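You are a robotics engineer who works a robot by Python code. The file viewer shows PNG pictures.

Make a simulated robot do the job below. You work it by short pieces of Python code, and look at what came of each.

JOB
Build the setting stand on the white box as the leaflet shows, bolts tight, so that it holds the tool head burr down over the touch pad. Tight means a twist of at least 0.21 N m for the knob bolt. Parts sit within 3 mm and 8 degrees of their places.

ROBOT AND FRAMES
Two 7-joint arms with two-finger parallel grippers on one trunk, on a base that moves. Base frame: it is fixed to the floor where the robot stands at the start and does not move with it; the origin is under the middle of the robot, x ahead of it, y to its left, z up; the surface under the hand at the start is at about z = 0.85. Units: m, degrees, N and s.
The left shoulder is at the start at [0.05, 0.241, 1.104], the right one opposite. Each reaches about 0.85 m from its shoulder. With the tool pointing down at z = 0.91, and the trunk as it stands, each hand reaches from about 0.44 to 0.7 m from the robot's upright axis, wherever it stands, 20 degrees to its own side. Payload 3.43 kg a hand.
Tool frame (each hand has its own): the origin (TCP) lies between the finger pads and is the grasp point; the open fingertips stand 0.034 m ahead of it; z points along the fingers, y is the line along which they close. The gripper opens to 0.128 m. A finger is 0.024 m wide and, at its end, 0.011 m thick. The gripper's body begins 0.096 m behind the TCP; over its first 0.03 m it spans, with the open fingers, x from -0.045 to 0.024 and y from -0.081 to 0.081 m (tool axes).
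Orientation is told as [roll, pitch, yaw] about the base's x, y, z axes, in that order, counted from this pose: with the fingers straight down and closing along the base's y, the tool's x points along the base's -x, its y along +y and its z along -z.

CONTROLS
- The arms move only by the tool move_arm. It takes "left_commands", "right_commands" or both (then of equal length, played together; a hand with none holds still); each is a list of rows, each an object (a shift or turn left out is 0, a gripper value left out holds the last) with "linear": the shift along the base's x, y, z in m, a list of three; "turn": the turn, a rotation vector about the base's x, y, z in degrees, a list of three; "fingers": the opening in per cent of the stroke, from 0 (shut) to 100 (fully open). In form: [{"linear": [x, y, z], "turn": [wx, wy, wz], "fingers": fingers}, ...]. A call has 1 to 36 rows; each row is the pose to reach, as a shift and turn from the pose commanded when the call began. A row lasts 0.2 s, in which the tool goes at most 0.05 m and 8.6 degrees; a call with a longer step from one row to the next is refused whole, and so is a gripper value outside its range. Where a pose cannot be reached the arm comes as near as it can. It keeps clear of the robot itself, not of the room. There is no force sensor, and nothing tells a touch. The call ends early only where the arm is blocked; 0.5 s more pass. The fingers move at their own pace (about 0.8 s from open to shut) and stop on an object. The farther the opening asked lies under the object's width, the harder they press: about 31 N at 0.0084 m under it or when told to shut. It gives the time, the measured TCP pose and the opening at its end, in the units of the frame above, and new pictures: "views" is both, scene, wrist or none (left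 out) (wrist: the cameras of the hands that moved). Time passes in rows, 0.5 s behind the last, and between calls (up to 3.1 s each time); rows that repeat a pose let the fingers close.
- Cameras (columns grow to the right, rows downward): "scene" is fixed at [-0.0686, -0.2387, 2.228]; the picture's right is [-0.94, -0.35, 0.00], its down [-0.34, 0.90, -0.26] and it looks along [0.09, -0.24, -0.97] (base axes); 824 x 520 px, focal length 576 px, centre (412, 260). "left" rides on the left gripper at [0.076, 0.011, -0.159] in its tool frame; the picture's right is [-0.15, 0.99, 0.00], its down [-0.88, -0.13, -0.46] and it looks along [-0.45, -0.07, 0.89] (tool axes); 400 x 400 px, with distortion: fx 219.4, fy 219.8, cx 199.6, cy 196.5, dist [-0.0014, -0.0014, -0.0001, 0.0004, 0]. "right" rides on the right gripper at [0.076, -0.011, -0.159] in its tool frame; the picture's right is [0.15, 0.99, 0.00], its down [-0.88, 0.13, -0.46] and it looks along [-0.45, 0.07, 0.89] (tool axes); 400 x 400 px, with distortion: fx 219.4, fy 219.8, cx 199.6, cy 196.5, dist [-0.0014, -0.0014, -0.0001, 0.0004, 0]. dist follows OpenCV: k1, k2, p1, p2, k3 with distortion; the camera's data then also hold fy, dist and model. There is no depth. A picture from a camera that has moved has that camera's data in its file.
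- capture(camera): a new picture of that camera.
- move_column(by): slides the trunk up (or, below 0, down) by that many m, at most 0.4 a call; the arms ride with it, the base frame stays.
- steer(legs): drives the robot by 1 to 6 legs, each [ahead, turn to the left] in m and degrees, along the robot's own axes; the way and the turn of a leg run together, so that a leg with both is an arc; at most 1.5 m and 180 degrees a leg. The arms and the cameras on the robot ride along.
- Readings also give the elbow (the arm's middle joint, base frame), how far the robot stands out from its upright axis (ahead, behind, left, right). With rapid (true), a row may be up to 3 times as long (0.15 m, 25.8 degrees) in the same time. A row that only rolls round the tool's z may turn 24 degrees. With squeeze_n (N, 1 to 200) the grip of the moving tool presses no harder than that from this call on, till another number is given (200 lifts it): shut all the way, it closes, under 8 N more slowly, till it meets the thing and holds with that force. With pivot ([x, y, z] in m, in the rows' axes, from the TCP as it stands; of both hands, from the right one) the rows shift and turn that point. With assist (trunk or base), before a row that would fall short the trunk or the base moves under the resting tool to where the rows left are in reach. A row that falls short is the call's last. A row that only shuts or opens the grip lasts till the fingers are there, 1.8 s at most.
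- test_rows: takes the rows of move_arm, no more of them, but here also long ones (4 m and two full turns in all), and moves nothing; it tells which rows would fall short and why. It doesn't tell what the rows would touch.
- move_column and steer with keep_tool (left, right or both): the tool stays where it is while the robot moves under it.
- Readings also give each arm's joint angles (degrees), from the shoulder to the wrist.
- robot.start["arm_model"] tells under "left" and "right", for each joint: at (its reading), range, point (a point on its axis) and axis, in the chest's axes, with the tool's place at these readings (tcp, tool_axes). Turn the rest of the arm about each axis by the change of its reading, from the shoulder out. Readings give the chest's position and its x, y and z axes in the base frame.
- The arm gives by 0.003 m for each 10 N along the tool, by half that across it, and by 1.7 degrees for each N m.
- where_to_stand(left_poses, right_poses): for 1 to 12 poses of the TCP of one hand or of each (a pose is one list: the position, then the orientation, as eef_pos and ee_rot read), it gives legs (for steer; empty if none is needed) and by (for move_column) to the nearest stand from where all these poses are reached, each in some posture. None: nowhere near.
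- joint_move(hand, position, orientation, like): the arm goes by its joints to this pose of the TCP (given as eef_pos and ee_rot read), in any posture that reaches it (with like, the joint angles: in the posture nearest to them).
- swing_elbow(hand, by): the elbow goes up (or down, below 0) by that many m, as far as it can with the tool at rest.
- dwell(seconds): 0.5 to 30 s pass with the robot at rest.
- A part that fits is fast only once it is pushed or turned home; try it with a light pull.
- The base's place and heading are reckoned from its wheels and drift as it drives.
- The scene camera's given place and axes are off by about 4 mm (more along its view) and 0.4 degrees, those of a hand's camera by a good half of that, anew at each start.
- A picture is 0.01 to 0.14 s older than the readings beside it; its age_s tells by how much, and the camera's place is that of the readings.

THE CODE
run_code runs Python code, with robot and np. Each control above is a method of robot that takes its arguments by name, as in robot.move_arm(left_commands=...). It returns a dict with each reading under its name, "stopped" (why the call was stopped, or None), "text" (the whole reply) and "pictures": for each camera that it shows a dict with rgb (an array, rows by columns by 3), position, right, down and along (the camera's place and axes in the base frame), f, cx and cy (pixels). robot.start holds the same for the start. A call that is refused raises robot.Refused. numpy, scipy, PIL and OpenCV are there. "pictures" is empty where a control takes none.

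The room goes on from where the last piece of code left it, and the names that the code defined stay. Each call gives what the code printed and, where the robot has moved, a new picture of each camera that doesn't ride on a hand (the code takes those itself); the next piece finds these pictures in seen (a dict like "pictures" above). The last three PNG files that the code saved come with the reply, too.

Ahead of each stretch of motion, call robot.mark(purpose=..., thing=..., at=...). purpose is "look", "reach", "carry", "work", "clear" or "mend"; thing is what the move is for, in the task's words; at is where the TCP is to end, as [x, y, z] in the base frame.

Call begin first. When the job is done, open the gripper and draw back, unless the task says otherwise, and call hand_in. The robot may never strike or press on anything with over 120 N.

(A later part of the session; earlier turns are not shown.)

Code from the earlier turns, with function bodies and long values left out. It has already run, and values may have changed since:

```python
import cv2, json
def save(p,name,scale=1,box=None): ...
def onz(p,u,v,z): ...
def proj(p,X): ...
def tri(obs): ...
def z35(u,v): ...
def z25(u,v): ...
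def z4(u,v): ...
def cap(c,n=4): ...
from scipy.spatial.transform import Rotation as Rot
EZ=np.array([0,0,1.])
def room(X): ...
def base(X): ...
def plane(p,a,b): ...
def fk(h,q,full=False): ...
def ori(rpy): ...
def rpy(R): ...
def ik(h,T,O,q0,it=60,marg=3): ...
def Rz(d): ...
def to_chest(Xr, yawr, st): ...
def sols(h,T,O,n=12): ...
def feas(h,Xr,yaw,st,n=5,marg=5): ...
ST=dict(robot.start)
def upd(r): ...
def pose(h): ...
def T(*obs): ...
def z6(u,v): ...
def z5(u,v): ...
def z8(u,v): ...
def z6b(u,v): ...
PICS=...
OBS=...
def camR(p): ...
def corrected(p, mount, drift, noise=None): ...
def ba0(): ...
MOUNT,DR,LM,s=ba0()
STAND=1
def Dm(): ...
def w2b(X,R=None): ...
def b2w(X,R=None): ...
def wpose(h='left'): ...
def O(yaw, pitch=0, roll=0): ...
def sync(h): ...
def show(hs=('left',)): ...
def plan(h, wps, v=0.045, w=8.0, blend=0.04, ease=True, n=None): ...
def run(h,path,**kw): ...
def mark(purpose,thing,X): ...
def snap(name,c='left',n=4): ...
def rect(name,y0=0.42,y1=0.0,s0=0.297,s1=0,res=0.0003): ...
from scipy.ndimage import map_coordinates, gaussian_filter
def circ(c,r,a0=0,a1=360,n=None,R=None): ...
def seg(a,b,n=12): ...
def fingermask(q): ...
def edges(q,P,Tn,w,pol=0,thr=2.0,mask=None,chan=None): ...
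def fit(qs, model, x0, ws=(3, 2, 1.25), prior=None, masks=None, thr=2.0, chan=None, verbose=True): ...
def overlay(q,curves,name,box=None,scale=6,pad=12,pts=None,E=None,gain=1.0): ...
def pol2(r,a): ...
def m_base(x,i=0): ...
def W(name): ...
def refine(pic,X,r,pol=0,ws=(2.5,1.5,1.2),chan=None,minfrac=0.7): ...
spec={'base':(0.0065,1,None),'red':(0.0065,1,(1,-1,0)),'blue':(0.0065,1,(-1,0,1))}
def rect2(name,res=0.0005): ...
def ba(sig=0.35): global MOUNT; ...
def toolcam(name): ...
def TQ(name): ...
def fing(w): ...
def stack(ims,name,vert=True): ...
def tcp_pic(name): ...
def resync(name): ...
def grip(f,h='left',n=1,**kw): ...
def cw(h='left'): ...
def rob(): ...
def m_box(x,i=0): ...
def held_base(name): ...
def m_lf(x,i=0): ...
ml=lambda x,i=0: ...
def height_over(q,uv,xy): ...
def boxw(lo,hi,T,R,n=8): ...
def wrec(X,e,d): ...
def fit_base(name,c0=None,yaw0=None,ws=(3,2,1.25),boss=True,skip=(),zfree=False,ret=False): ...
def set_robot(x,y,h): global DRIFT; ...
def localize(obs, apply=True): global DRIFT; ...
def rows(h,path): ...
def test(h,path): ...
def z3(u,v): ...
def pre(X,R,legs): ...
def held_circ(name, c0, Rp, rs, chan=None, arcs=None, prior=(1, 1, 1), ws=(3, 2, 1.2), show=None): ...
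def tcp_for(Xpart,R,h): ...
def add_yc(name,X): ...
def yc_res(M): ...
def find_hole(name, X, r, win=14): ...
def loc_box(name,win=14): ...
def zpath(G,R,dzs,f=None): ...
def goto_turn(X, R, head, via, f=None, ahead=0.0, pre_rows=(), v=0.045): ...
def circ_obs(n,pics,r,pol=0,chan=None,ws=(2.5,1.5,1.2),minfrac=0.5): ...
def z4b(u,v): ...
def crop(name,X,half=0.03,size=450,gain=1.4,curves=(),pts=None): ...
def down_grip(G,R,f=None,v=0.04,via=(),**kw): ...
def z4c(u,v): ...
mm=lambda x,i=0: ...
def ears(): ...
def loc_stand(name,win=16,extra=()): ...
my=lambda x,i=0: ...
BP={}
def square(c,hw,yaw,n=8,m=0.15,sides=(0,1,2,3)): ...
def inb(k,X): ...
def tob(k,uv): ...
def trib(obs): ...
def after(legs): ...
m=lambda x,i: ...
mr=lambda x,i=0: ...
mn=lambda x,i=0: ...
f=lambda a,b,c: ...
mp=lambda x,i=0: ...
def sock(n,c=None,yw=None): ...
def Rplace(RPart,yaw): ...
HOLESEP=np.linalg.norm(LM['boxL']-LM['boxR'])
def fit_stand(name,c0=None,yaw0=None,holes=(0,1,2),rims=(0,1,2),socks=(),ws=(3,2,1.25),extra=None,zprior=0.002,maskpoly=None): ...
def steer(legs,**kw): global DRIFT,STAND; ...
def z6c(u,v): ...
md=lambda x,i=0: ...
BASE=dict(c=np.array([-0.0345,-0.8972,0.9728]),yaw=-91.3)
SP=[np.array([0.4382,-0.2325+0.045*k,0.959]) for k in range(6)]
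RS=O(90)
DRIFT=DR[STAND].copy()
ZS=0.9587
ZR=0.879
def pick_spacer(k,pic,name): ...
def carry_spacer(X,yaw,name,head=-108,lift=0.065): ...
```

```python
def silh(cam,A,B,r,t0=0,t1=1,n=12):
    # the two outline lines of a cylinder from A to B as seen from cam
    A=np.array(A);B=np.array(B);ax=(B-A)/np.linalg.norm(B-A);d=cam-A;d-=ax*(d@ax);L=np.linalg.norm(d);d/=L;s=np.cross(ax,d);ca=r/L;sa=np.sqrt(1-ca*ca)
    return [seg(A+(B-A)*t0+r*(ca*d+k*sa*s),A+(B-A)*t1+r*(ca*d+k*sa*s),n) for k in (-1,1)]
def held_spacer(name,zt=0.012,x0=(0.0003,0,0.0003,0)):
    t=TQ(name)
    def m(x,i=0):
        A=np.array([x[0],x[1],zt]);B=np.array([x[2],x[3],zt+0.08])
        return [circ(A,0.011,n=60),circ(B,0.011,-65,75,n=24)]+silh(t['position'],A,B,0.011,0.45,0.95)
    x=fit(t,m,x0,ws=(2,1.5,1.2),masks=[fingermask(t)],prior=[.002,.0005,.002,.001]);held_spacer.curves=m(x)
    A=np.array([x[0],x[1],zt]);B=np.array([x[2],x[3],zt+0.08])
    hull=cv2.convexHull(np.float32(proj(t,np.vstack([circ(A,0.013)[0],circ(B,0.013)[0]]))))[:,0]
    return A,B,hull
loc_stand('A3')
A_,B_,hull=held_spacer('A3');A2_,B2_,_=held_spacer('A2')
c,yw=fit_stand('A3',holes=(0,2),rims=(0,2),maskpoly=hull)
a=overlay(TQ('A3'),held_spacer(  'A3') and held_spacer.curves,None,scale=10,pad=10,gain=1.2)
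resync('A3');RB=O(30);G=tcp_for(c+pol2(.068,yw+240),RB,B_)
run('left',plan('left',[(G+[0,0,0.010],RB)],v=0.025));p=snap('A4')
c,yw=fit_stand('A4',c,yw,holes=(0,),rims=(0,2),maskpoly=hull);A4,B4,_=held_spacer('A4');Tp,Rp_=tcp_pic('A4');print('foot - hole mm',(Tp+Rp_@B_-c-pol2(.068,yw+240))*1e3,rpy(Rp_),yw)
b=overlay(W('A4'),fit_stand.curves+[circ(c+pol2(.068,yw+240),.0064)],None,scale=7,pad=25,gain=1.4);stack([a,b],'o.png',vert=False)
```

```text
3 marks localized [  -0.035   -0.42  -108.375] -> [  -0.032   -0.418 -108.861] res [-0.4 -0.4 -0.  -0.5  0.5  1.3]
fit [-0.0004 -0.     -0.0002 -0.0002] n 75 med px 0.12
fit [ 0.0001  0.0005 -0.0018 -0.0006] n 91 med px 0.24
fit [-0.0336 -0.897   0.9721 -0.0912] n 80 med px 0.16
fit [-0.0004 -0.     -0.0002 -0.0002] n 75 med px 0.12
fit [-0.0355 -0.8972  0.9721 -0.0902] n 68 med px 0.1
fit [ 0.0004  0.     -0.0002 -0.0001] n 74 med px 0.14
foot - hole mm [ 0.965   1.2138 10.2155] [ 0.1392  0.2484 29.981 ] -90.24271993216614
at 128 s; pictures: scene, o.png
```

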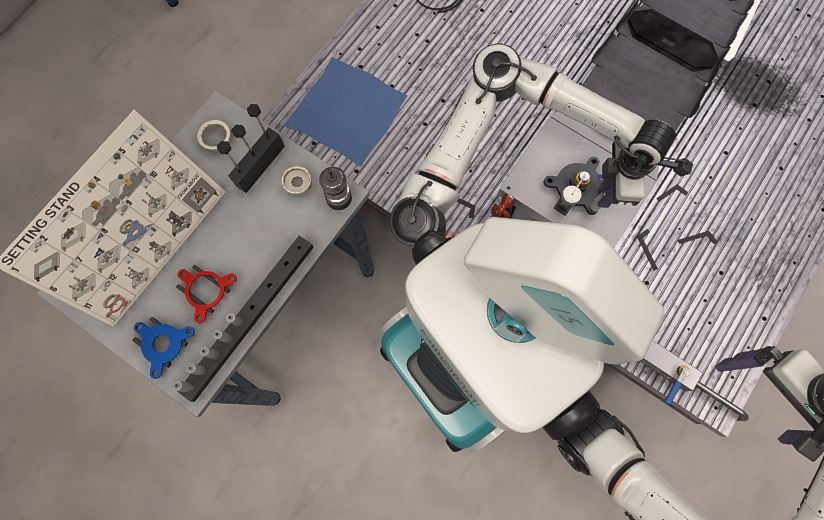

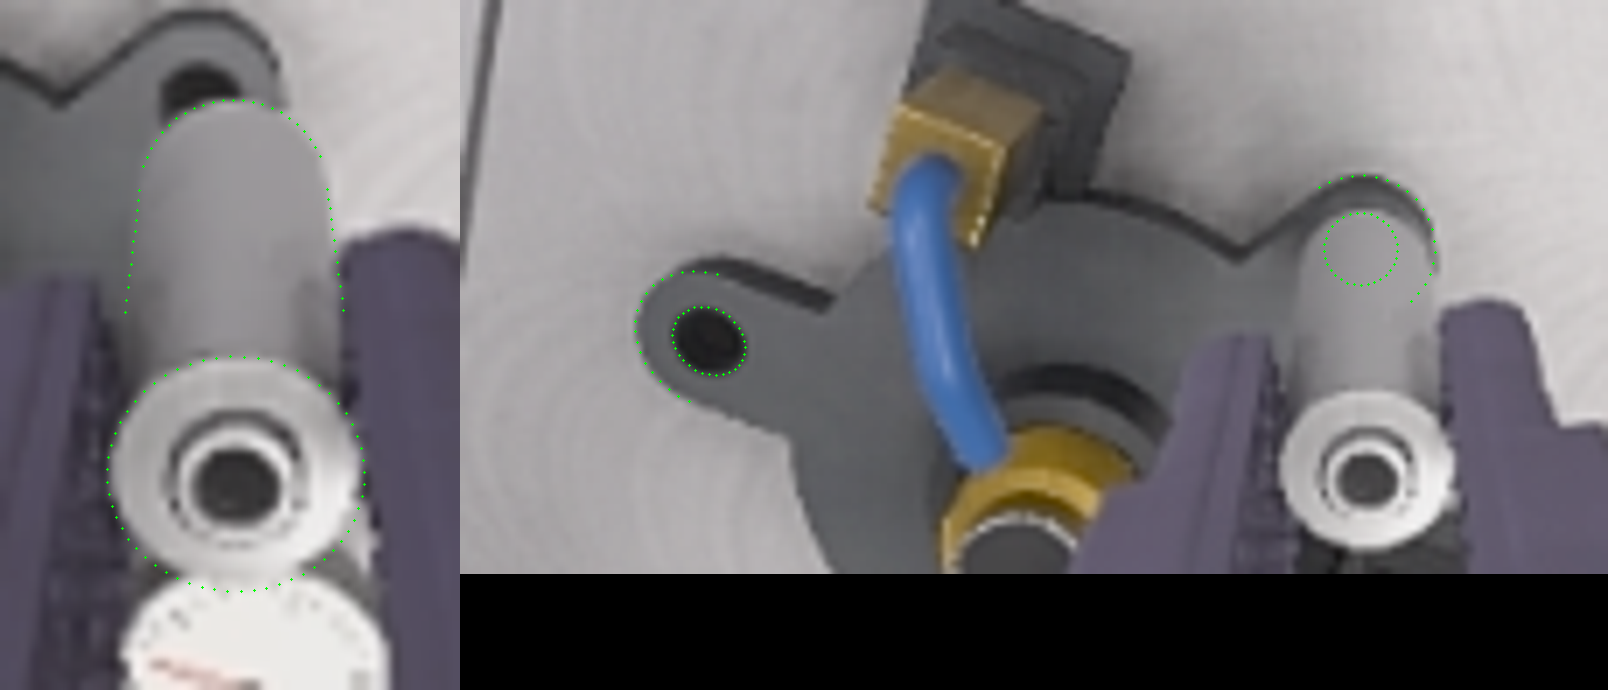

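```python
def plate_outline(c,yw,rd,th,cam,re=0.013,ears=(0,1,2),disc=True,gap=8):
    out=[];a=np.degrees(np.arcsin(re/rd))
    for k in ears:
        A=yw+120*k;R=Rz(A)
        out.append(circ(c+pol2(.068,A),re,A-90,A+90,n=24))
        x0=np.sqrt(rd*rd-re*re)+0.005
        out+=[seg(c+R@[x0,-re,0],c+R@[.067,-re,0],8),seg(c+R@[.067,re,0],c+R@[x0,re,0],8)]
    if disc:
        for k in range(3): A=yw+120*k;out.append(circ(c,rd,A+a+gap,A+120-a-gap,n=36))
    res=[]
    for P,Tn in out:
        N=np.stack([Tn[:,1],-Tn[:,0],0*Tn[:,0]],1);f=((cam-P)*N).sum(1)>0
        res.append((P-np.outer(f,[0,0,th]),Tn))
    return res
ks=['B6','Y3','P5','B5']
BP['B5']=fit_base('B5',BASE['c'],-91.3,zfree=True,ws=(4,3,2,1.2))
m=lambda x,i:[s+(1,) for s in plate_outline(BP[ks[i]][0],BP[ks[i]][1],x[0],x[1],W(ks[i])['position'],x[2])]
xo=fit([W(k) for k in ks],m,[0.05,0.0135,0.013],masks=[fingermask(W(k)) for k in ks],thr=10)
RD_,TH_,RE_=xo
def fit_stand(name,c0=None,yaw0=None,holes=(0,1,2),ws=(3,2,1.25),zprior=0.0015,maskpoly=None,socks=(),**kw):
    q=W(name);c0=BASE['c'] if c0 is None else c0;yaw0=BASE['yaw'] if yaw0 is None else yaw0
    bh=[find_hole(name,LM[n],0.0043,5) for n in ('boxL','boxR')]
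    if all(bh):
        zz=0.9594
        for _ in range(3): zz+=(np.linalg.norm(onz(q,*bh[0],zz)-onz(q,*bh[1],zz))/HOLESEP-1)*(q['position'][2]-zz)
        if abs(zz-0.9594)<0.003: c0=np.array([c0[0],c0[1],zz+0.0134]);zprior=0.0002;print('z by box holes',round(c0[2],4),end=' ')
    def m(x,i=0):
        c=np.array(x[:3]);yw=x[3]*1000
        return [circ(c+pol2(.068,yw+120*k),.0064,n=32)+(1,) for k in holes]+[s+(1,) for s in plate_outline(c,yw,RD_,TH_,q['position'],RE_)]
    mk=fingermask(q)
    if maskpoly is not None: mk=mk|(cv2.fillPoly(np.zeros((400,400),np.uint8),[np.int32(maskpoly)],1)>0)
    x=fit(q,m,list(c0)+[yaw0/1000],ws=ws,masks=[mk],prior=[1,1,zprior,1],thr=10);fit_stand.curves=m(x);fit_stand.E=fit.E[0];return x[:3],x[3]*1000
c,yw=fit_stand('A3',holes=(0,2),maskpoly=hull)
c,yw=fit_stand('A4',c,yw,holes=(0,),maskpoly=hull);print('foot - hole mm',(Tp+Rp_@B_-c-pol2(.068,yw+240))*1e3,rpy(Rp_),yw)
overlay(W('A4'),fit_stand.curves+[circ(c+pol2(.068,yw+240),.0064)],'o.png',scale=7,pad=10,gain=1.4)
```

```text
fit [-0.0335 -0.8972  0.9726 -0.0909] n 208 med px 0.12
fit [0.052  0.0112 0.0128] n 683 med px 0.23
fit [-0.0331 -0.8972  0.9712 -0.0912] n 164 med px 0.08
fit [-0.0337 -0.8973  0.9715 -0.0914] n 150 med px 0.09
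foot - hole mm [-1.4666  0.1582 10.8208] [ 0.1392  0.2484 29.981 ] -91.35775572179092
at 128 s; pictures: o.png
```

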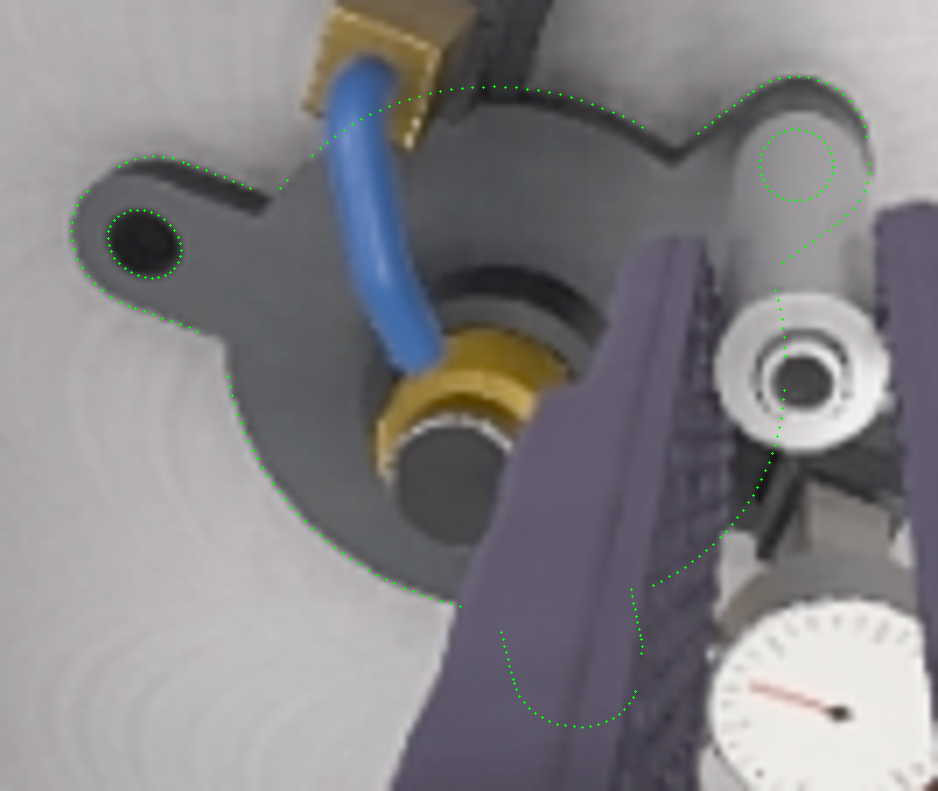

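```python
for k in ['B5','B6','D3','D4','D5','Y3']:
    q=W(k);x=fit(q,lambda x,i:[circ(np.array(x[:3])+pol2(.068,x[3]*1000+120*j),.0064,n=32)+(1,) for j in range(3)],list(BASE['c'])+[-0.0913],masks=[fingermask(q)],verbose=False,thr=8)
    import io,contextlib
    with contextlib.redirect_stdout(io.StringIO()): cc,yy=fit_stand(k,zprior=1)
    print(k,x[:3],'silh',cc)
c,yw=fit_stand('A4',c,yw,holes=(0,),maskpoly=hull)
def seat(G,R,top=0.008,press=0.003): return run('left',zpath(G,R,[top,top-0.003,top-0.006,-0.001,-press]))
resync('A4');G=tcp_for(c+pol2(.068,yw+240),RB,B_);mark('work','spacer',G)
seat(G,RB,0.009);show();p=snap('A5')
c,yw=fit_stand('A5',c,yw,holes=(0,),maskpoly=hull);A4,B4,_=held_spacer('A5');Tp,Rp_=tcp_pic('A5');print('foot - hole mm',(Tp+Rp_@B_-c-pol2(.068,yw+240))*1e3,rpy(Rp_),yw,'cmd-tcp',(cw()[0]-Tp)*1e3)
overlay(W('A5'),fit_stand.curves+[circ(c+pol2(.068,yw+240),.011)],'o.png',scale=7,pad=10,gain=1.4)
```

```text
B5 [-0.0335 -0.8971  0.9728] silh [-0.0335 -0.8972  0.9726]
B6 [-0.0337 -0.8963  0.9731] silh [-0.0338 -0.8962  0.973 ]
D3 [-0.0342 -0.8974  0.9729] silh [-0.0341 -0.8974  0.9726]
D4 [-0.0349 -0.8965  0.974 ] silh [-0.0349 -0.8965  0.9739]
D5 [-0.0347 -0.8967  0.9726] silh [-0.0347 -0.8966  0.9724]
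Y3 [-0.0333 -0.8968  0.9724] silh [-0.0332 -0.8968  0.9722]
fit [-0.0337 -0.8973  0.9715 -0.0914] n 150 med px 0.09
stopped None t 129.4 robot [-0.1102, -0.4098, -119.1] chest z 1.2087
left w [-0.0924 -0.8643  1.064 ] rpy [ 0.1  0.  30. ] open 0.021 q [106.2, 27.1, -94.3, 97.3, -75.1, 91.4, 28.6] elbow [ 0.208 -0.84   1.288] cmd-meas mm [ 0.2  2.5 -3.5]
fit [-0.0332 -0.8985  0.9725 -0.0913] n 151 med px 0.09
fit [ 0.0004 -0.     -0.0002 -0.0001] n 71 med px 0.13
foot - hole mm [ 0.3944  0.0588 -0.0427] [ 0.1835 -0.0983 30.0157] -91.3147444364055 cmd-tcp [-0.883   1.5445 -3.9616]
at 129 s; pictures: scene, o.png
```

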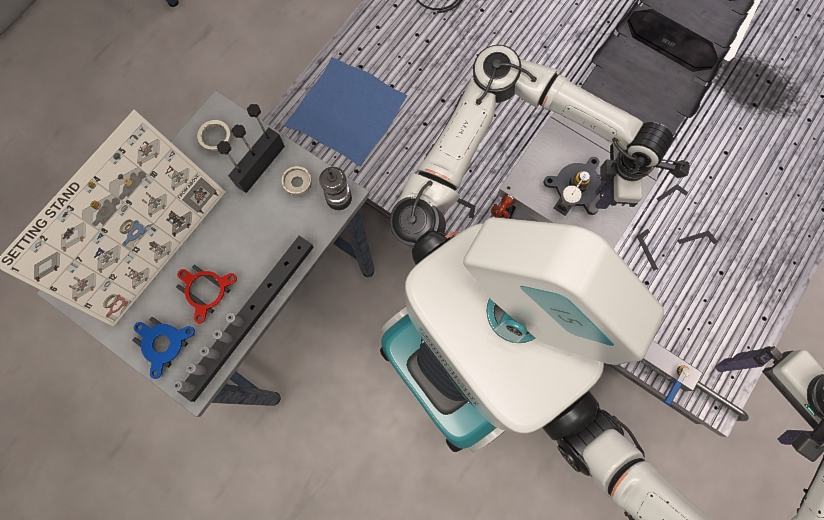

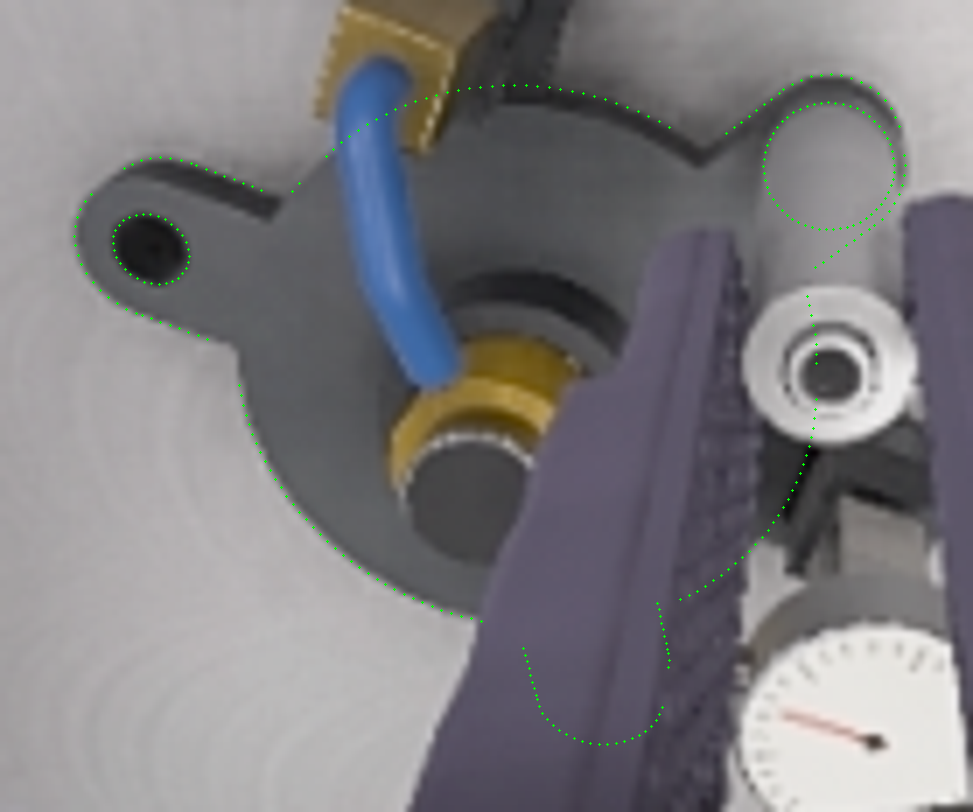

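```python
REDC=np.mean([LM['red'+k] for k in 'ABC'],0);BLUEC=np.mean([LM['blue'+k] for k in 'ABC'],0)
ON=dict(red=True,blue=True,sp=[1,2,3,4,5])
def loc_table(name):
    global DRIFT
    q=W(name);piv=tcp_pic(name)[0]*[1,1,0];cs=[]
    if ON['red']: cs+=[circ(REDC+pol2(.068,120*k),.0062,n=16) for k in range(3)]+[circ(REDC+pol2(.068,120*k),.013,120*k-90,120*k+90,n=16) for k in range(3)]
    if ON['blue']: cs+=[circ(BLUEC+pol2(.068,120*k),.0062,n=16) for k in range(3)]+[circ(BLUEC+pol2(.068,120*k),.013,120*k-90,120*k+90,n=16) for k in range(3)]
    cs+=[circ(np.array([0.4378,-0.232+0.045*k,ZS]),.011,n=24) for k in ON['sp']]
    cs+=[circ(np.array([0.4381,y,ZR]),.0063,n=16) for y in [-0.3625,-0.297]+[-0.232+0.045*k for k in range(6) if k not in ON['sp']]]
    cs+=[seg((0.4381+s*.02,-0.42,ZR),(0.4381+s*.02,-0.232+0.045*min(ON['sp']+[6])-0.02,ZR),30) for s in (-1,1)]
    mk=fingermask(q)|(np.mgrid[:400,:400][0]>258-0.1*np.mgrid[:400,:400][1])
    g=gaussian_filter(q['rgb'].astype(float),(1,1,0));gm=np.sqrt((np.gradient(g,axis=0)**2+np.gradient(g,axis=1)**2).sum(2));gm=np.minimum(gm,15);gm[mk]=0
    allP=np.vstack([c[0] for c in cs]);best=(-1,None)
    for th in np.radians([-1.2,-0.6,0,0.6,1.2]):
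        Pp=(allP-piv)@Rot.from_rotvec([0,0,th]).as_matrix().T+piv
        for dx in np.arange(-.016,.0161,.001):
            for dy in np.arange(-.016,.0161,.001):
                uv=proj(q,Pp+[dx,dy,0])-.5;s=map_coordinates(gm,[uv[:,1],uv[:,0]],order=1).sum()
                if s>best[0]: best=(s,[dx,dy,th/10])
    def m(x,i=0):
        R=Rot.from_rotvec([0,0,x[2]*10]).as_matrix();return [((P-piv)@R.T+piv+[x[0],x[1],0],Tn@R.T) for P,Tn in cs]
    x=fit(q,m,best[1],ws=(2,1.2),masks=[mk],thr=4)
    R=Rot.from_rotvec([0,0,-x[2]*10]).as_matrix();d=R@(np.array([DRIFT[0],DRIFT[1],0])-piv-[x[0],x[1],0])+piv
    DRIFT=np.array([d[0],d[1],DRIFT[2]-x[2]*10]);DR[STAND]=DRIFT.copy();print('robot',rob().round(3))
def let_go(G,R,f,thing):
    mark('clear',thing,G+[0,0,0.05]);return run('left',zpath(G,R,[-0.0005])+zpath(G,R,[-0.0005],f))
def to_spacer(k,G,R,name,head):
    mark('reach','spacer',SP[k]+[0,0,0.012])
    ok=goto_turn(SP[k]*[1,1,0]+[0,0,1.085],RS,head,[(G+[0,0,0.045],R)],f=32)
    show();snap(name);return ok
let_go(G,RB,30,'spacer')
# the way out crosses the stand: stay above the standing spacers
if to_spacer(1,G,RB,'E1',-33):
    loc_table('E1');overlay(W('E1'),[circ(np.array([0.4378,-0.232+0.045*k,ZS]),.011,n=24) for k in ON['sp']]+[circ(REDC+pol2(.068,120*k),.0062,n=16) for k in range(3)],'o.png',box=(0,0,400,260),scale=3)
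```

```text
every row is in reach
taken [ -0.035  -0.413 -32.493] t 136.9
stopped None t 136.9 robot [-0.1121, -0.4041, -45.1] chest z 1.2069
left w [ 0.4517 -0.1755  1.0853] rpy [-0.1 -0.2 90.5] open 0.0411 q [109.3, 99.2, -83.7, 120.2, -79.5, 113.5, -34.1] elbow [0.278 0.04  1.197] cmd-meas mm [0. 0. 0.]
fit [ 0.0052 -0.0031 -0.0009] n 334 med px 0.21
robot [ -0.038  -0.414 -31.995]
at 137 s; pictures: scene, o.png
```

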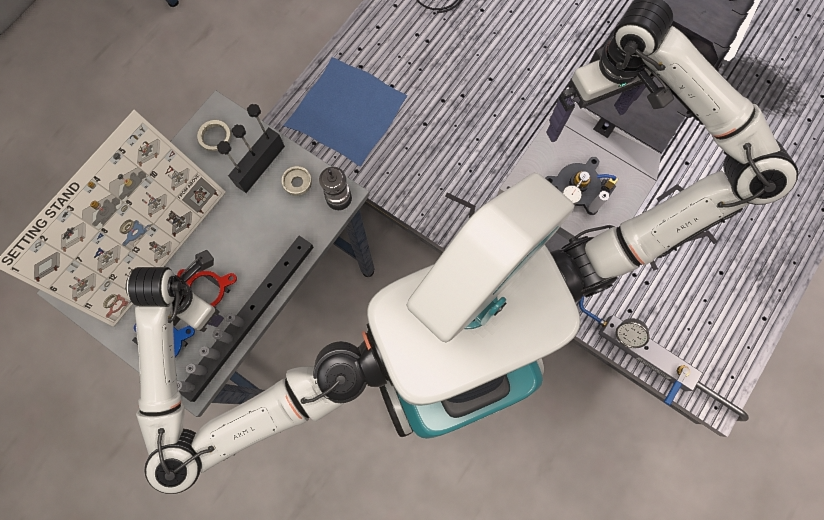

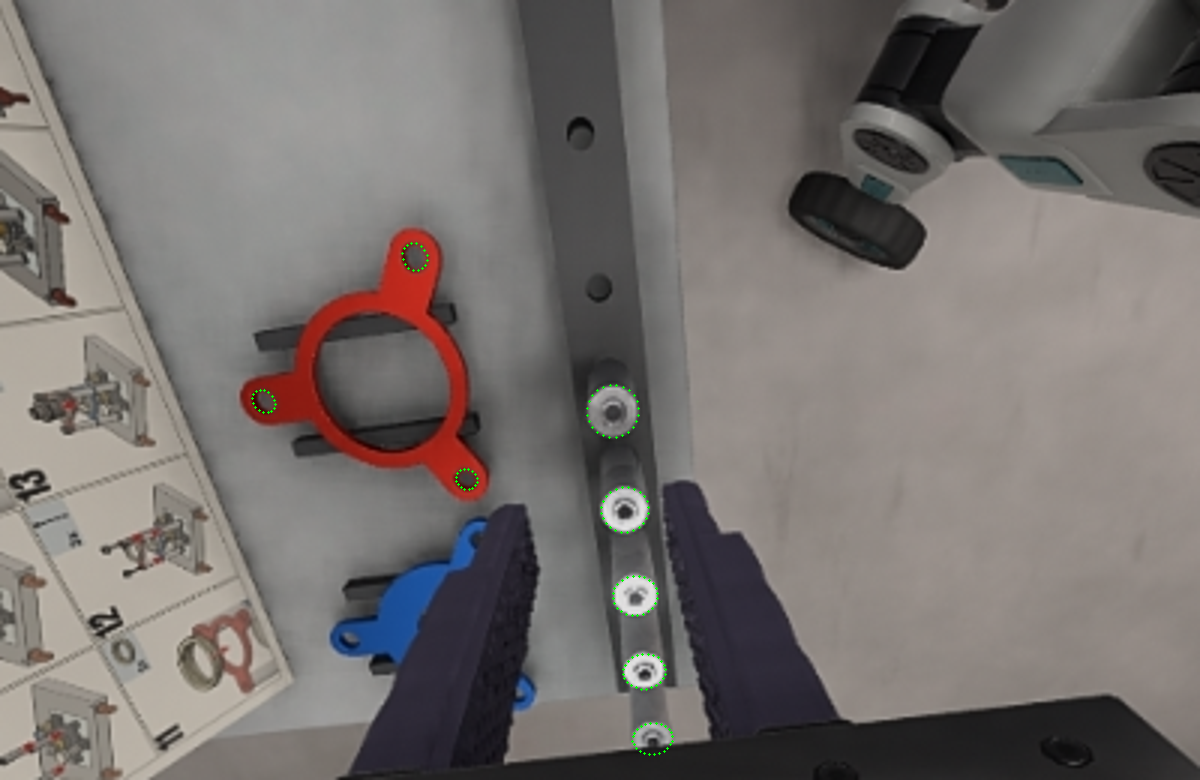

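```python
X=pick_spacer(1,'E1','E2');ON['sp'].remove(1)
def after(legs):
    x,y,h=rob();h=np.radians(h)
    for d,t in legs:
        t=np.radians(t)*1.01;c=d*np.sinc(t/2/np.pi);x+=c*np.cos(h+t/2);y+=c*np.sin(h+t/2);h+=t
    return np.array([x,y,np.degrees(h)])
def spacer_hull(q,foot,h=0.084):
    return cv2.convexHull(np.float32(proj(q,np.vstack([circ(foot,0.0125)[0],circ(foot+[0,0,h],0.0125)[0]]))))[:,0]
def place_spacer(ear,yaw,n1,n2,n3,holes1,holes2):
    global c,yw,G,RB,B_,hull
    loc_stand(n1);A_,B_,hull=held_spacer(n1)
    c,yw=fit_stand(n1,holes=holes1,maskpoly=hull)
    resync(n1);RB=O(yaw);tg=lambda:c+pol2(.068,yw+120*ear);G=tcp_for(tg(),RB,B_)
    run('left',plan('left',[(G+[0,0,0.04],RB),(G+[0,0,0.010],RB)],v=0.028,blend=0.015));snap(n2)
    c,yw=fit_stand(n2,c,yw,holes=holes2,maskpoly=hull);A4,B4,_=held_spacer(n2);Tp,Rp_=tcp_pic(n2);e=(Tp+Rp_@B_-tg())*1e3;print('foot - hole mm',e,rpy(Rp_),yw)
    a=overlay(W(n2),fit_stand.curves+[circ(tg(),.011)],None,scale=5,pad=10,gain=1.4)
    if np.hypot(*e[:2])>2.5 or abs(e[2]-10)>2 or np.linalg.norm(B4-B_)>0.0008 or fit.res>0.3 or abs(yw-BASE['yaw'])>0.8: a.save('o.png');print('CHECK');return False
    resync(n2);G=tcp_for(tg(),RB,(B_+B4)/2);mark('work','spacer',G);seat(G,RB,0.009);snap(n3)
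    c,yw=fit_stand(n3,c,yw,holes=holes2,maskpoly=hull);A5,B5,_=held_spacer(n3);Tp,Rp_=tcp_pic(n3);e=(Tp+Rp_@B_-tg())*1e3;print('seated: foot - hole mm',e,rpy(Rp_),yw)
    stack([a,overlay(W(n3),fit_stand.curves+[circ(tg(),.011)],None,scale=5,pad=10,gain=1.4)],'o.png',vert=False);return abs(e[2])<1.3
if 0.019<ST['left_width']<0.023 and carry_spacer(ears()[0],20,'E3'): print(place_spacer(0,20,'E3','E4','E5',(0,1),(1,)))
```

```text
spacer at [ 0.4381 -0.187   0.9587]
every row is in reach
stopped None t 138.9 robot [-0.1121, -0.404, -45.1] chest z 1.2069
left w [ 0.4382 -0.1868  0.9706] rpy [-0.1  0.  89.9] open 0.0211 q [96.6, 103.3, -95.8, 127.1, -91.0, 91.4, -34.2] elbow [0.252 0.05  1.2  ] cmd-meas mm [-0.1 -0.2  0.1]
tcp-G [ 1.2848 -0.6267 -1.8468] [-0.1696 -0.0896 89.9235] expected in tool [-0.0006  0.0013  0.0102]
every row is in reach
taken [  -0.037   -0.415 -107.847] t 145.5
stopped None t 145.5 robot [-0.1112, -0.405, -118.6] chest z 1.2089
left w [-0.0223 -0.9649  1.1516] rpy [ 0.1  0.  21.3] open 0.0211 q [111.2, 30.2, -90.3, 75.7, -74.5, 104.3, -3.7] elbow [ 0.229 -0.821  1.309] cmd-meas mm [0. 0. 0.]
4 marks localized [  -0.037   -0.415 -107.847] -> [  -0.037   -0.414 -108.56 ] res [ 0.4  0.1 -0.4  0.3  0.1 -0.4  0.  -0.2]
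fit [ 0.0005  0.0001 -0.      0.0001] n 74 med px 0.16
z by box holes 0.9731 fit [-0.0341 -0.8974  0.973  -0.0912] n 224 med px 0.09
fit [-0.0351 -0.8982  0.9728 -0.0913] n 163 med px 0.09
fit [ 0.0005  0.0002 -0.0001 -0.0001] n 77 med px 0.14
foot - hole mm [-0.5781 -0.4579 10.6243] [-0.0075 -0.0228 20.0434] -91.26422197307882
fit [-0.0358 -0.8977  0.973  -0.0911] n 163 med px 0.09
fit [ 0.0005  0.0002 -0.0001 -0.0002] n 77 med px 0.17
seated: foot - hole mm [ 0.0039  0.0101 -0.0617] [-0.1658 -0.0152 20.1183] -91.11461058911647
True
at 148 s; pictures: scene, o.png
```

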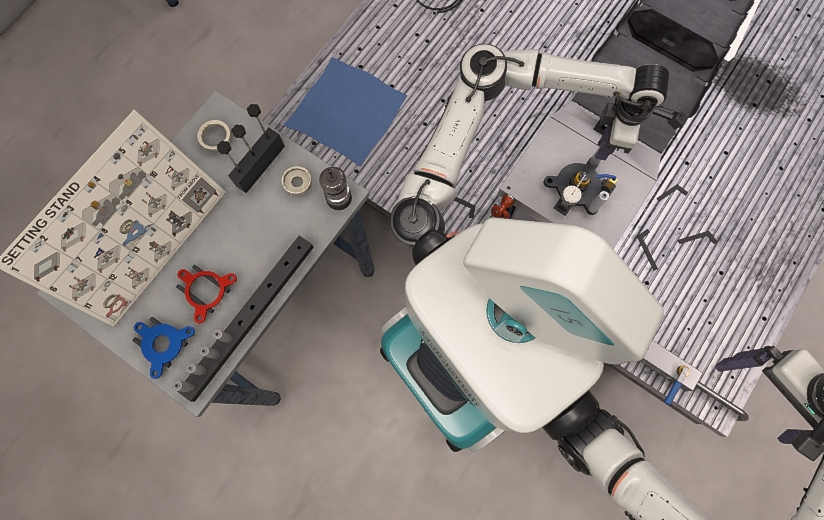

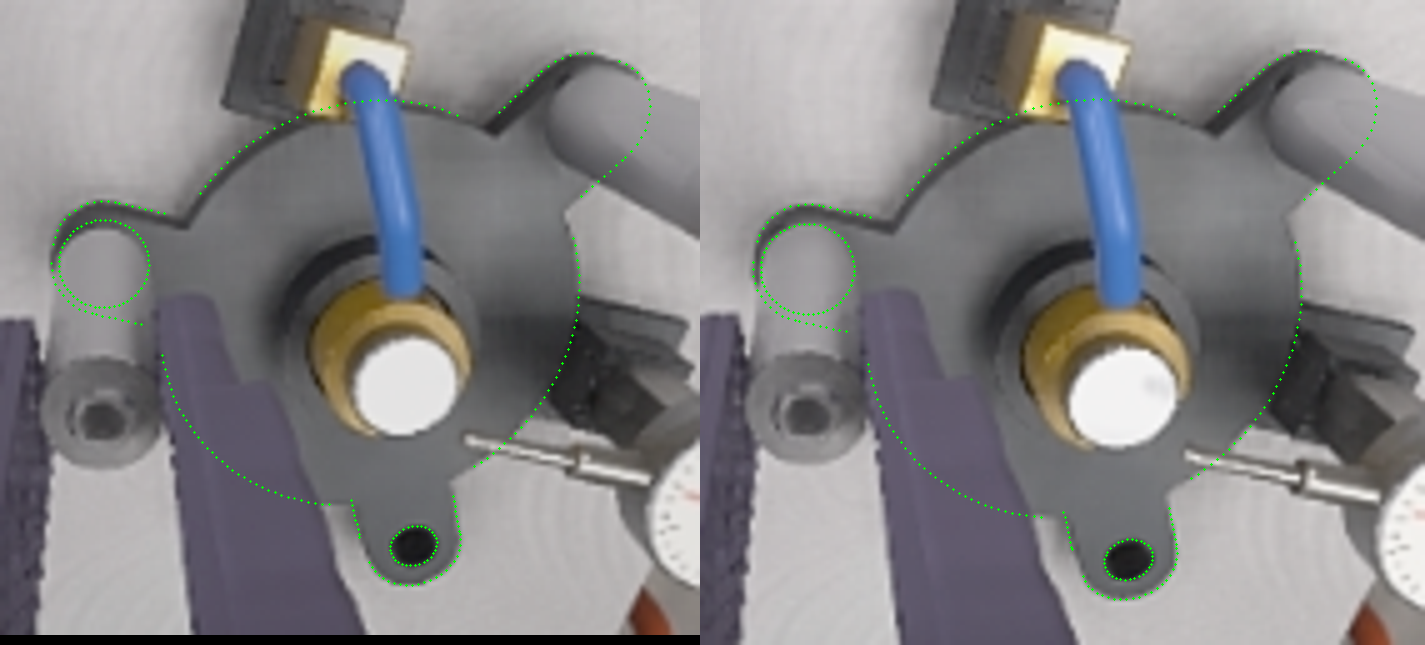

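```python
def to_spacer(k,G,R,name,head):
    mark('reach','spacer',SP[k]+[0,0,0.012]);H=SP[k]*[1,1,0]+[0,0,1.085]
    Xc,Rc=pre(H,RS,[[0,head-rob()[2]]]);up=G+[0,0,0.05];via=[(up,R)]
    if G[2]>1.1 or Xc[0]<0.14:
        pass
    ok=goto_turn(H,RS,head,via,f=32);show();snap(name);return ok
let_go(G,RB,30,'spacer')
print(pre(SP[2]*[1,1,0]+[0,0,1.085],RS,[[0,-33-rob()[2]]])[0])
if to_spacer(2,G,RB,'F1',-33):
    loc_table('F1');X=pick_spacer(2,'F1','F2');ON['sp'].remove(2)
    if 0.019<ST['left_width']<0.023 and carry_spacer(ears()[1],20,'F3'): print(place_spacer(1,20,'F3','F4','F5',(1,),()))
```

```text
[ 0.3385 -0.8113  1.085 ]
every row is in reach
taken [ -0.04   -0.418 -32.605] t 155.5
stopped None t 155.5 robot [-0.1148, -0.4085, -45.0] chest z 1.2078
left w [ 0.4421 -0.149   1.0844] rpy [ 0.1 -0.2 89.3] open 0.0409 q [109.8, 104.1, -82.9, 120.3, -80.3, 115.3, -39.8] elbow [0.254 0.049 1.194] cmd-meas mm [0. 0. 0.]
fit [ 0.002  -0.0028 -0.0006] n 337 med px 0.21
robot [ -0.041  -0.418 -32.278]
spacer at [ 0.438  -0.1423  0.9587]
every row is in reach
stopped None t 157.5 robot [-0.1148, -0.4085, -45.0] chest z 1.2095
left w [ 0.4362 -0.142   0.9721] rpy [-0.   0.2 89.5] open 0.0213 q [95.0, 110.9, -94.3, 124.8, -91.2, 91.1, -43.9] elbow [0.216 0.063 1.199] cmd-meas mm [ 1.8 -0.3 -1.4]
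tcp-G [-0.5477  1.0227  0.0094] [-0.0162  0.1461 89.65  ] expected in tool [ 0.001  -0.0006  0.012 ]
every row is in reach
taken [  -0.041   -0.414 -107.098] t 164.1
stopped None t 164.1 robot [-0.1144, -0.4049, -117.5] chest z 1.2087
left w [ 0.0379 -0.8562  1.1525] rpy [-0.2  0.1 21.7] open 0.0213 q [115.7, 46.8, -88.1, 107.1, -66.8, 103.9, 12.3] elbow [ 0.318 -0.791  1.308] cmd-meas mm [0. 0. 0.]
2 marks localized [  -0.041   -0.414 -107.098] -> [  -0.044   -0.412 -104.746] res [  0.3 -11.7  -0.3   1. ]
fit [ 0.0005  0.0002  0.0002 -0.0002] n 74 med px 0.11
fit [-0.0348 -0.8955  0.9767 -0.0908] n 56 med px 0.33
fit [-0.0367 -0.8948  0.9767 -0.0908] n 30 med px 0.34
fit [ 0.0014  0.0001  0.0001 -0.0003] n 77 med px 0.12
foot - hole mm [3.2177 0.456  9.0947] [-0.1198 -0.1313 20.0183] -90.80752409662499
CHECK
False
at 165 s; pictures: scene, o.png
```

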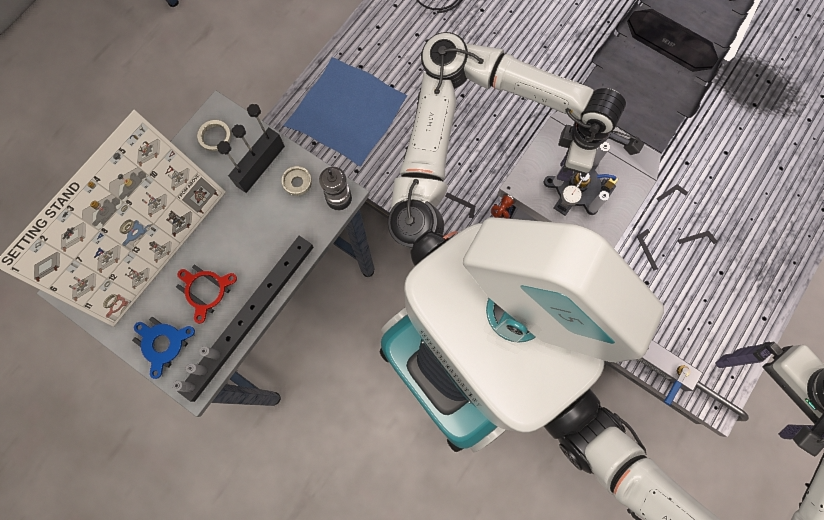

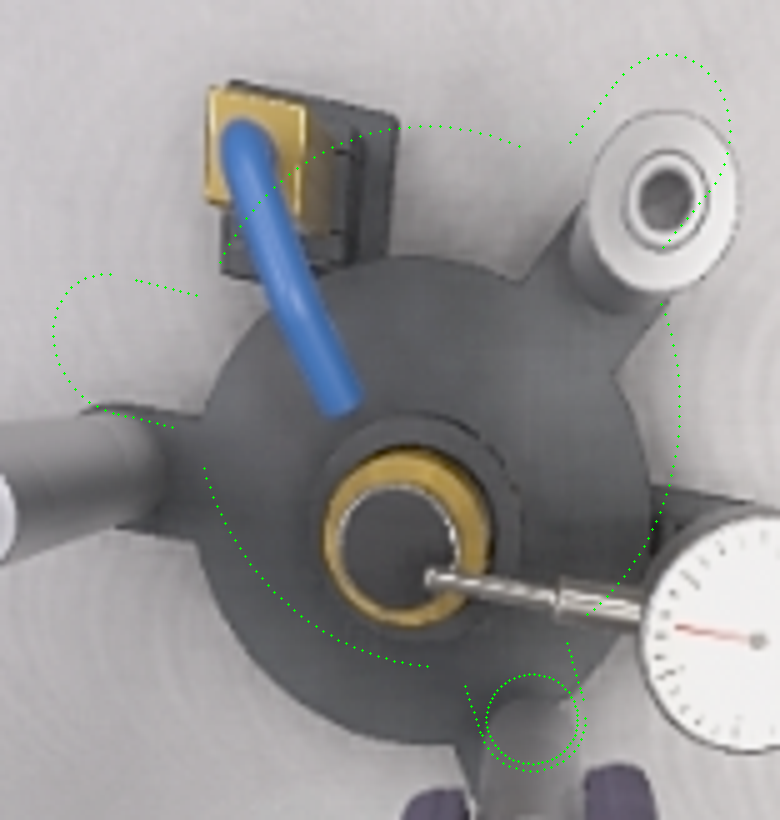

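```python
BODY=np.mgrid[:400,:400][0]>258-0.1*np.mgrid[:400,:400][1]
def loc_edges(name,cs,rng_=0.016,mask=None,ths=(-1.2,-0.6,0,0.6,1.2),apply=True):
    global DRIFT
    q=W(name);piv=tcp_pic(name)[0]*[1,1,0];mk=fingermask(q)|BODY
    if mask is not None: mk=mk|(cv2.fillPoly(np.zeros((400,400),np.uint8),[np.int32(mask)],1)>0)
    g=gaussian_filter(q['rgb'].astype(float),(1,1,0));gy=np.gradient(g,axis=0);gx=np.gradient(g,axis=1)
    Jxx=(gx*gx).sum(2);Jxy=(gx*gy).sum(2);Jyy=(gy*gy).sum(2)
    for J in (Jxx,Jxy,Jyy): J[mk]=0
    P=np.vstack([c[0] for c in cs]);Tn=np.vstack([c[1] for c in cs]);t=proj(q,P+1e-4*Tn)-proj(q,P);t/=np.linalg.norm(t,axis=1,keepdims=True);nx,ny=t[:,1],-t[:,0];sc=[]
    for th in np.radians(ths):
        Pp=(P-piv)@Rot.from_rotvec([0,0,th]).as_matrix().T+piv
        for dx in np.arange(-rng_,rng_+1e-4,.001):
            for dy in np.arange(-rng_,rng_+1e-4,.001):
                uv=proj(q,Pp+[dx,dy,0]);i=np.clip(uv[:,1].astype(int),0,399);j=np.clip(uv[:,0].astype(int),0,399);ins=(uv>1).all(1)&(uv<399).all(1)
                s=np.sqrt(np.maximum(0,Jxx[i,j]*nx*nx+2*Jxy[i,j]*nx*ny+Jyy[i,j]*ny*ny));sc.append(((np.minimum(s,20)*ins).sum(),dx,dy,th/10))
    sc=np.array(sc);b=sc[sc[:,0].argmax()];far=np.hypot(sc[:,1]-b[1],sc[:,2]-b[2])>0.005;ratio=sc[far,0].max()/b[0]
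    def m(x,i=0):
        R=Rot.from_rotvec([0,0,x[2]*10]).as_matrix();return [((c[0]-piv)@R.T+piv+[x[0],x[1],0],c[1]@R.T) for c in cs]
    x=fit(q,m,b[1:],ws=(2,1.2),masks=[mk],thr=4);good=ratio<0.8 and fit.res<0.35
    if good and apply:
        R=Rot.from_rotvec([0,0,-x[2]*10]).as_matrix();d=R@(np.array([DRIFT[0],DRIFT[1],0])-piv-[x[0],x[1],0])+piv
        DRIFT=np.array([d[0],d[1],DRIFT[2]-x[2]*10]);DR[STAND]=DRIFT.copy()
    print('runner-up',ratio.round(2),'good',good,'robot',rob().round(3));return good
def box_curves():
    ex=(LM['boxL']-LM['boxR']);ex[2]=0;ex/=np.linalg.norm(ex);ey=np.cross(EZ,ex);o=(LM['boxL']+LM['boxR'])/2;o[2]=0.9594;f=lambda a,b:o+a*ex+b*ey
    return [circ(f(s*HOLESEP/2,0),.0043,n=16) for s in (-1,1)]+[seg(f(-.1,.0123),f(.1,.0123),30),seg(f(-.135,-.2137),f(.135,-.2137),30)]
def stand_curves(name):
    return plate_outline(BASE['c'],BASE['yaw'],RD_,TH_,W(name)['position'],RE_)+[circ(sock('dial')+[0,0,.0558],.02,n=40)]+box_curves()
def loc_stand(name,rng_=0.016,mask=None): return loc_edges(name,stand_curves(name),rng_,mask)
set_robot(-0.041,-0.414,-107.1)
print(loc_stand('F3',mask=hull));c,yw=fit_stand('F3',holes=(1,),maskpoly=hull)
c,yw=fit_stand('F4',c,yw,holes=(),maskpoly=hull);Tp,Rp_=tcp_pic('F4');print('foot - hole mm',(Tp+Rp_@B_-c-pol2(.068,yw+120))*1e3,rpy(Rp_),yw)
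overlay(W('F4'),fit_stand.curves+box_curves(),'o.png',box=(0,0,400,260),scale=3,gain=1.3)
```

```text
fit [ 0.001  -0.0011  0.0011] n 290 med px 0.17
runner-up 0.76 good True robot [  -0.037   -0.412 -107.741]
True
fit [-0.0345 -0.897   0.9739 -0.0913] n 218 med px 0.11
fit [-0.0333 -0.8957  0.9728 -0.0913] n 138 med px 0.12
foot - hole mm [-16.5559  -1.158   13.0253] [-0.1198 -0.1313 17.0231] -91.25890651046082
at 165 s; pictures: o.png
```

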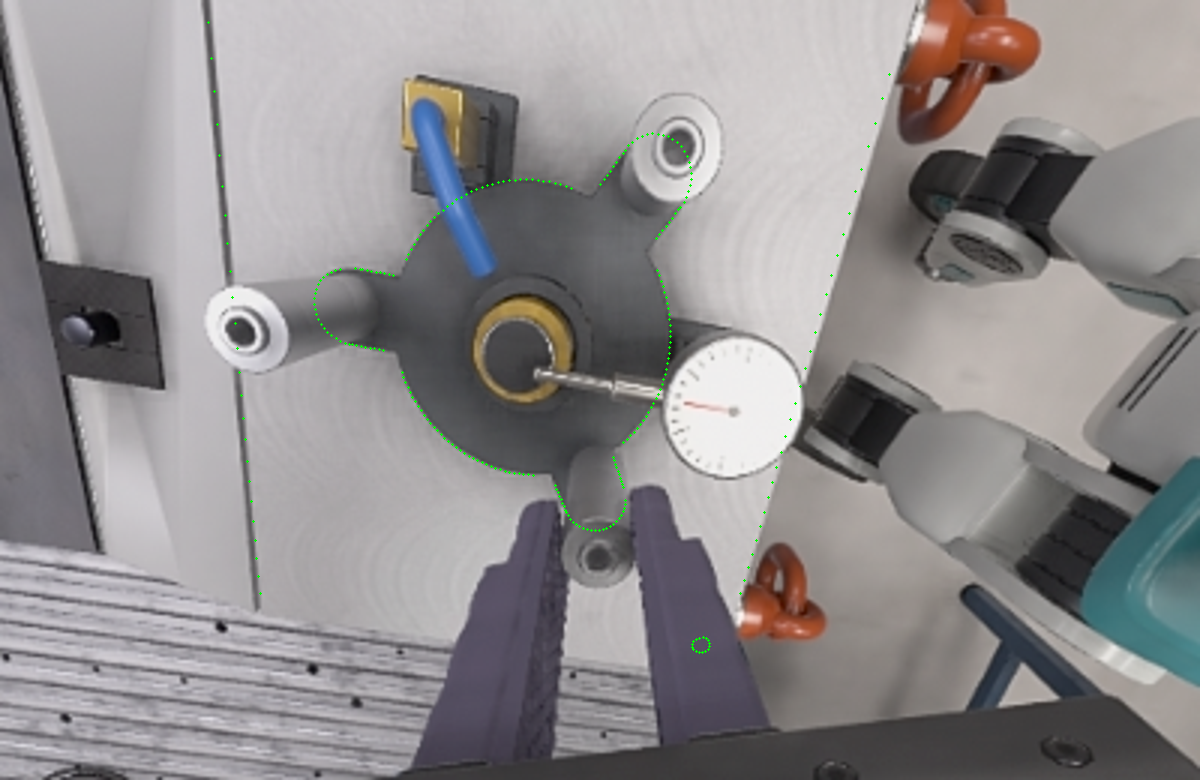

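```python
resync('F4');RB=O(17);tg=lambda:c+pol2(.068,yw+120);G=tcp_for(tg(),RB,B_);mark('mend','spacer',G+[0,0,0.01])
run('left',plan('left',[(G+[0,0,0.010],RB)],v=0.012));snap('F4b')
c,yw=fit_stand('F4b',c,yw,holes=(),maskpoly=hull);A4,B4,_=held_spacer('F4b');Tp,Rp_=tcp_pic('F4b');e=(Tp+Rp_@B_-tg())*1e3;print('foot - hole mm',e,rpy(Rp_),yw)
if np.hypot(*e[:2])<2 and fit.res<0.3:
    resync('F4b');G=tcp_for(tg(),RB,(B_+B4)/2);mark('work','spacer',G);seat(G,RB,0.009);snap('F5')
    c,yw=fit_stand('F5',c,yw,holes=(),maskpoly=hull);A5,B5,_=held_spacer('F5');Tp,Rp_=tcp_pic('F5');e=(Tp+Rp_@B_-tg())*1e3;print('seated: foot - hole mm',e,rpy(Rp_),yw)
    overlay(W('F5'),fit_stand.curves+[circ(tg(),.011)],'o.png',scale=5,pad=40,gain=1.4)
```

```text
fit [-0.0339 -0.8963  0.9729 -0.0914] n 152 med px 0.11
fit [ 0.0015  0.0001  0.0003 -0.0002] n 77 med px 0.16
foot - hole mm [0.4377 0.142  9.9105] [ 0.3605  0.1582 17.0759] -91.37175772381732
fit [-0.0333 -0.8958  0.9718 -0.0913] n 151 med px 0.11
fit [ 0.0015  0.0001  0.0003 -0.    ] n 75 med px 0.14
seated: foot - hole mm [0.0698 0.0029 0.3167] [-0.2195 -0.0073 17.1646] -91.26627243855265
at 167 s; pictures: scene, o.png
```

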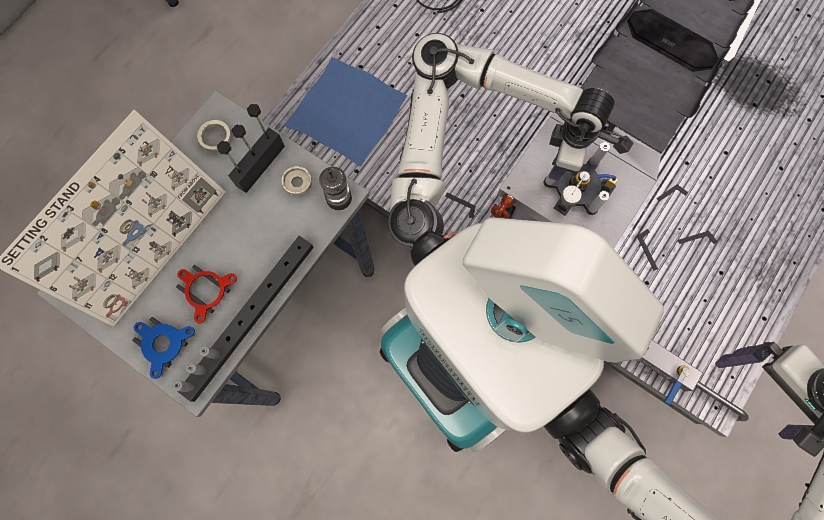

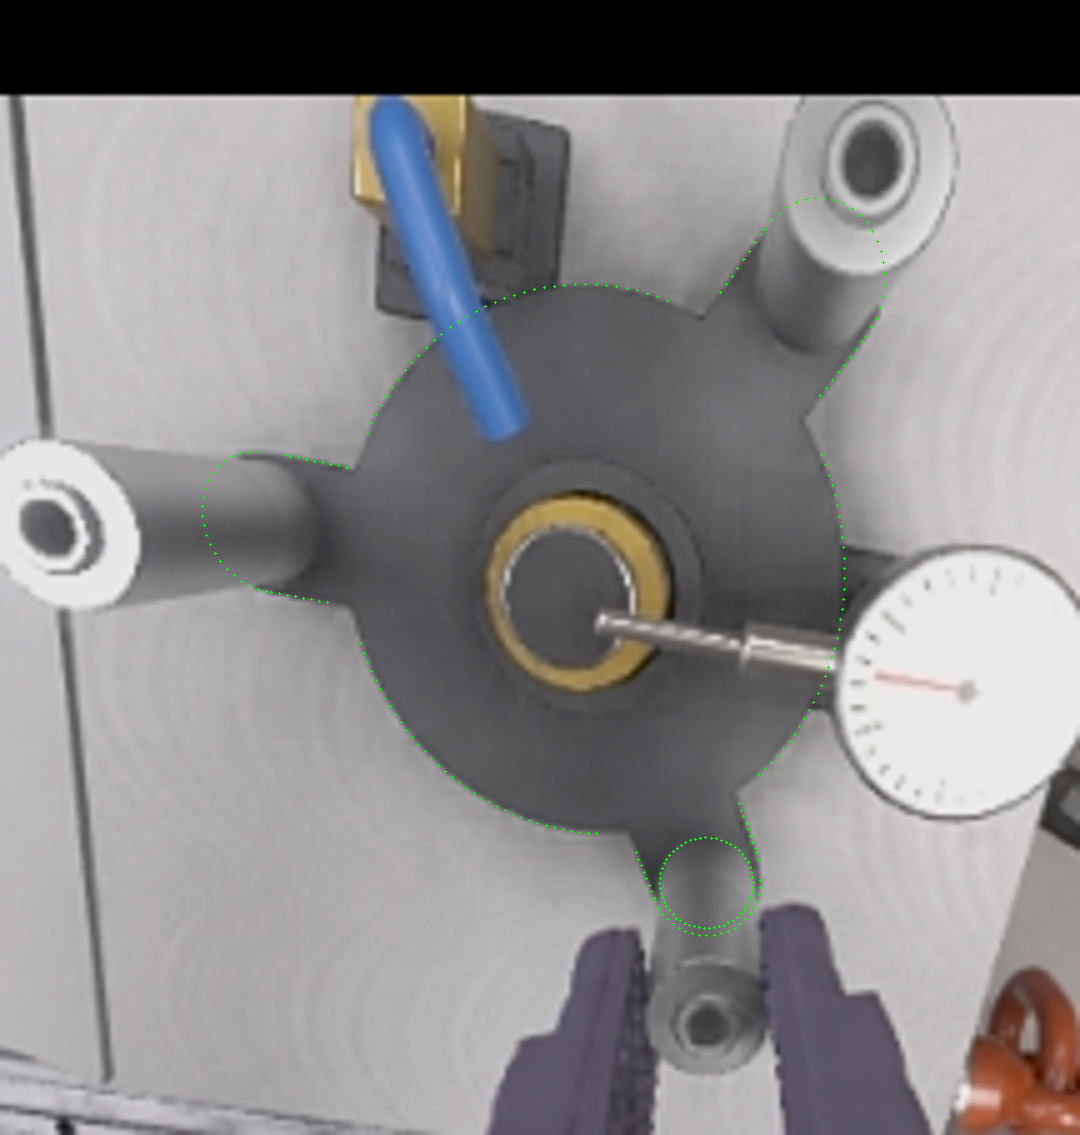

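```python
let_go(G,RB,30,'spacer')
RL=O(180);GL=BLUEC+[0.005,0,0.0215];mark('reach','blue plate',GL)
ok=goto_turn(GL*[1,1,0]+[0,0,1.075],RL,-30,[(G+[0,0,0.05],RB),(G+[0.12,0.0,0.045],O(45))],f=88)
show();snap('G1')
def table_curves():
    cs=[]
    for nm,C in (('red',REDC),('blue',BLUEC)):
        if ON[nm]: cs+=[circ(C+pol2(.068,120*k),.0062,n=16) for k in range(3)]+[circ(C+pol2(.068,120*k),.013,120*k-90,120*k+90,n=16) for k in range(3)]
    cs+=[circ(np.array([0.4378,-0.232+0.045*k,ZS]),.011,n=24) for k in ON['sp']]
    cs+=[circ(np.array([0.4381,y,ZR]),.0063,n=16) for y in [-0.3625,-0.297]+[-0.232+0.045*k for k in range(6) if k not in ON['sp']]]
    cs+=[seg((0.4381+s*.02,-0.42,ZR),(0.4381+s*.02,-0.232+0.045*min(ON['sp']+[6])-0.02,ZR),30) for s in (-1,1)]
    return cs
loc_edges('G1',table_curves());save(PICS['G1']['p'],'l.png',3,(0,0,400,260))
```

```text
every row is in reach
taken [ -0.034  -0.408 -30.341] t 182.4
stopped None t 182.4 robot [-0.1107, -0.4012, -42.5] chest z 1.2087
left w [ 0.5779 -0.0609  1.076 ] rpy [ -0.4  -0.2 178.5] open 0.1132 q [106.0, 89.6, -87.0, 81.5, -93.1, 109.1, 20.4] elbow [0.309 0.026 1.213] cmd-meas mm [0. 0. 0.]
fit [ 0.0081 -0.0011 -0.0007] n 312 med px 0.22
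runner-up 0.84 good False robot [ -0.034  -0.408 -30.341]
at 182 s; pictures: scene, l.png
```

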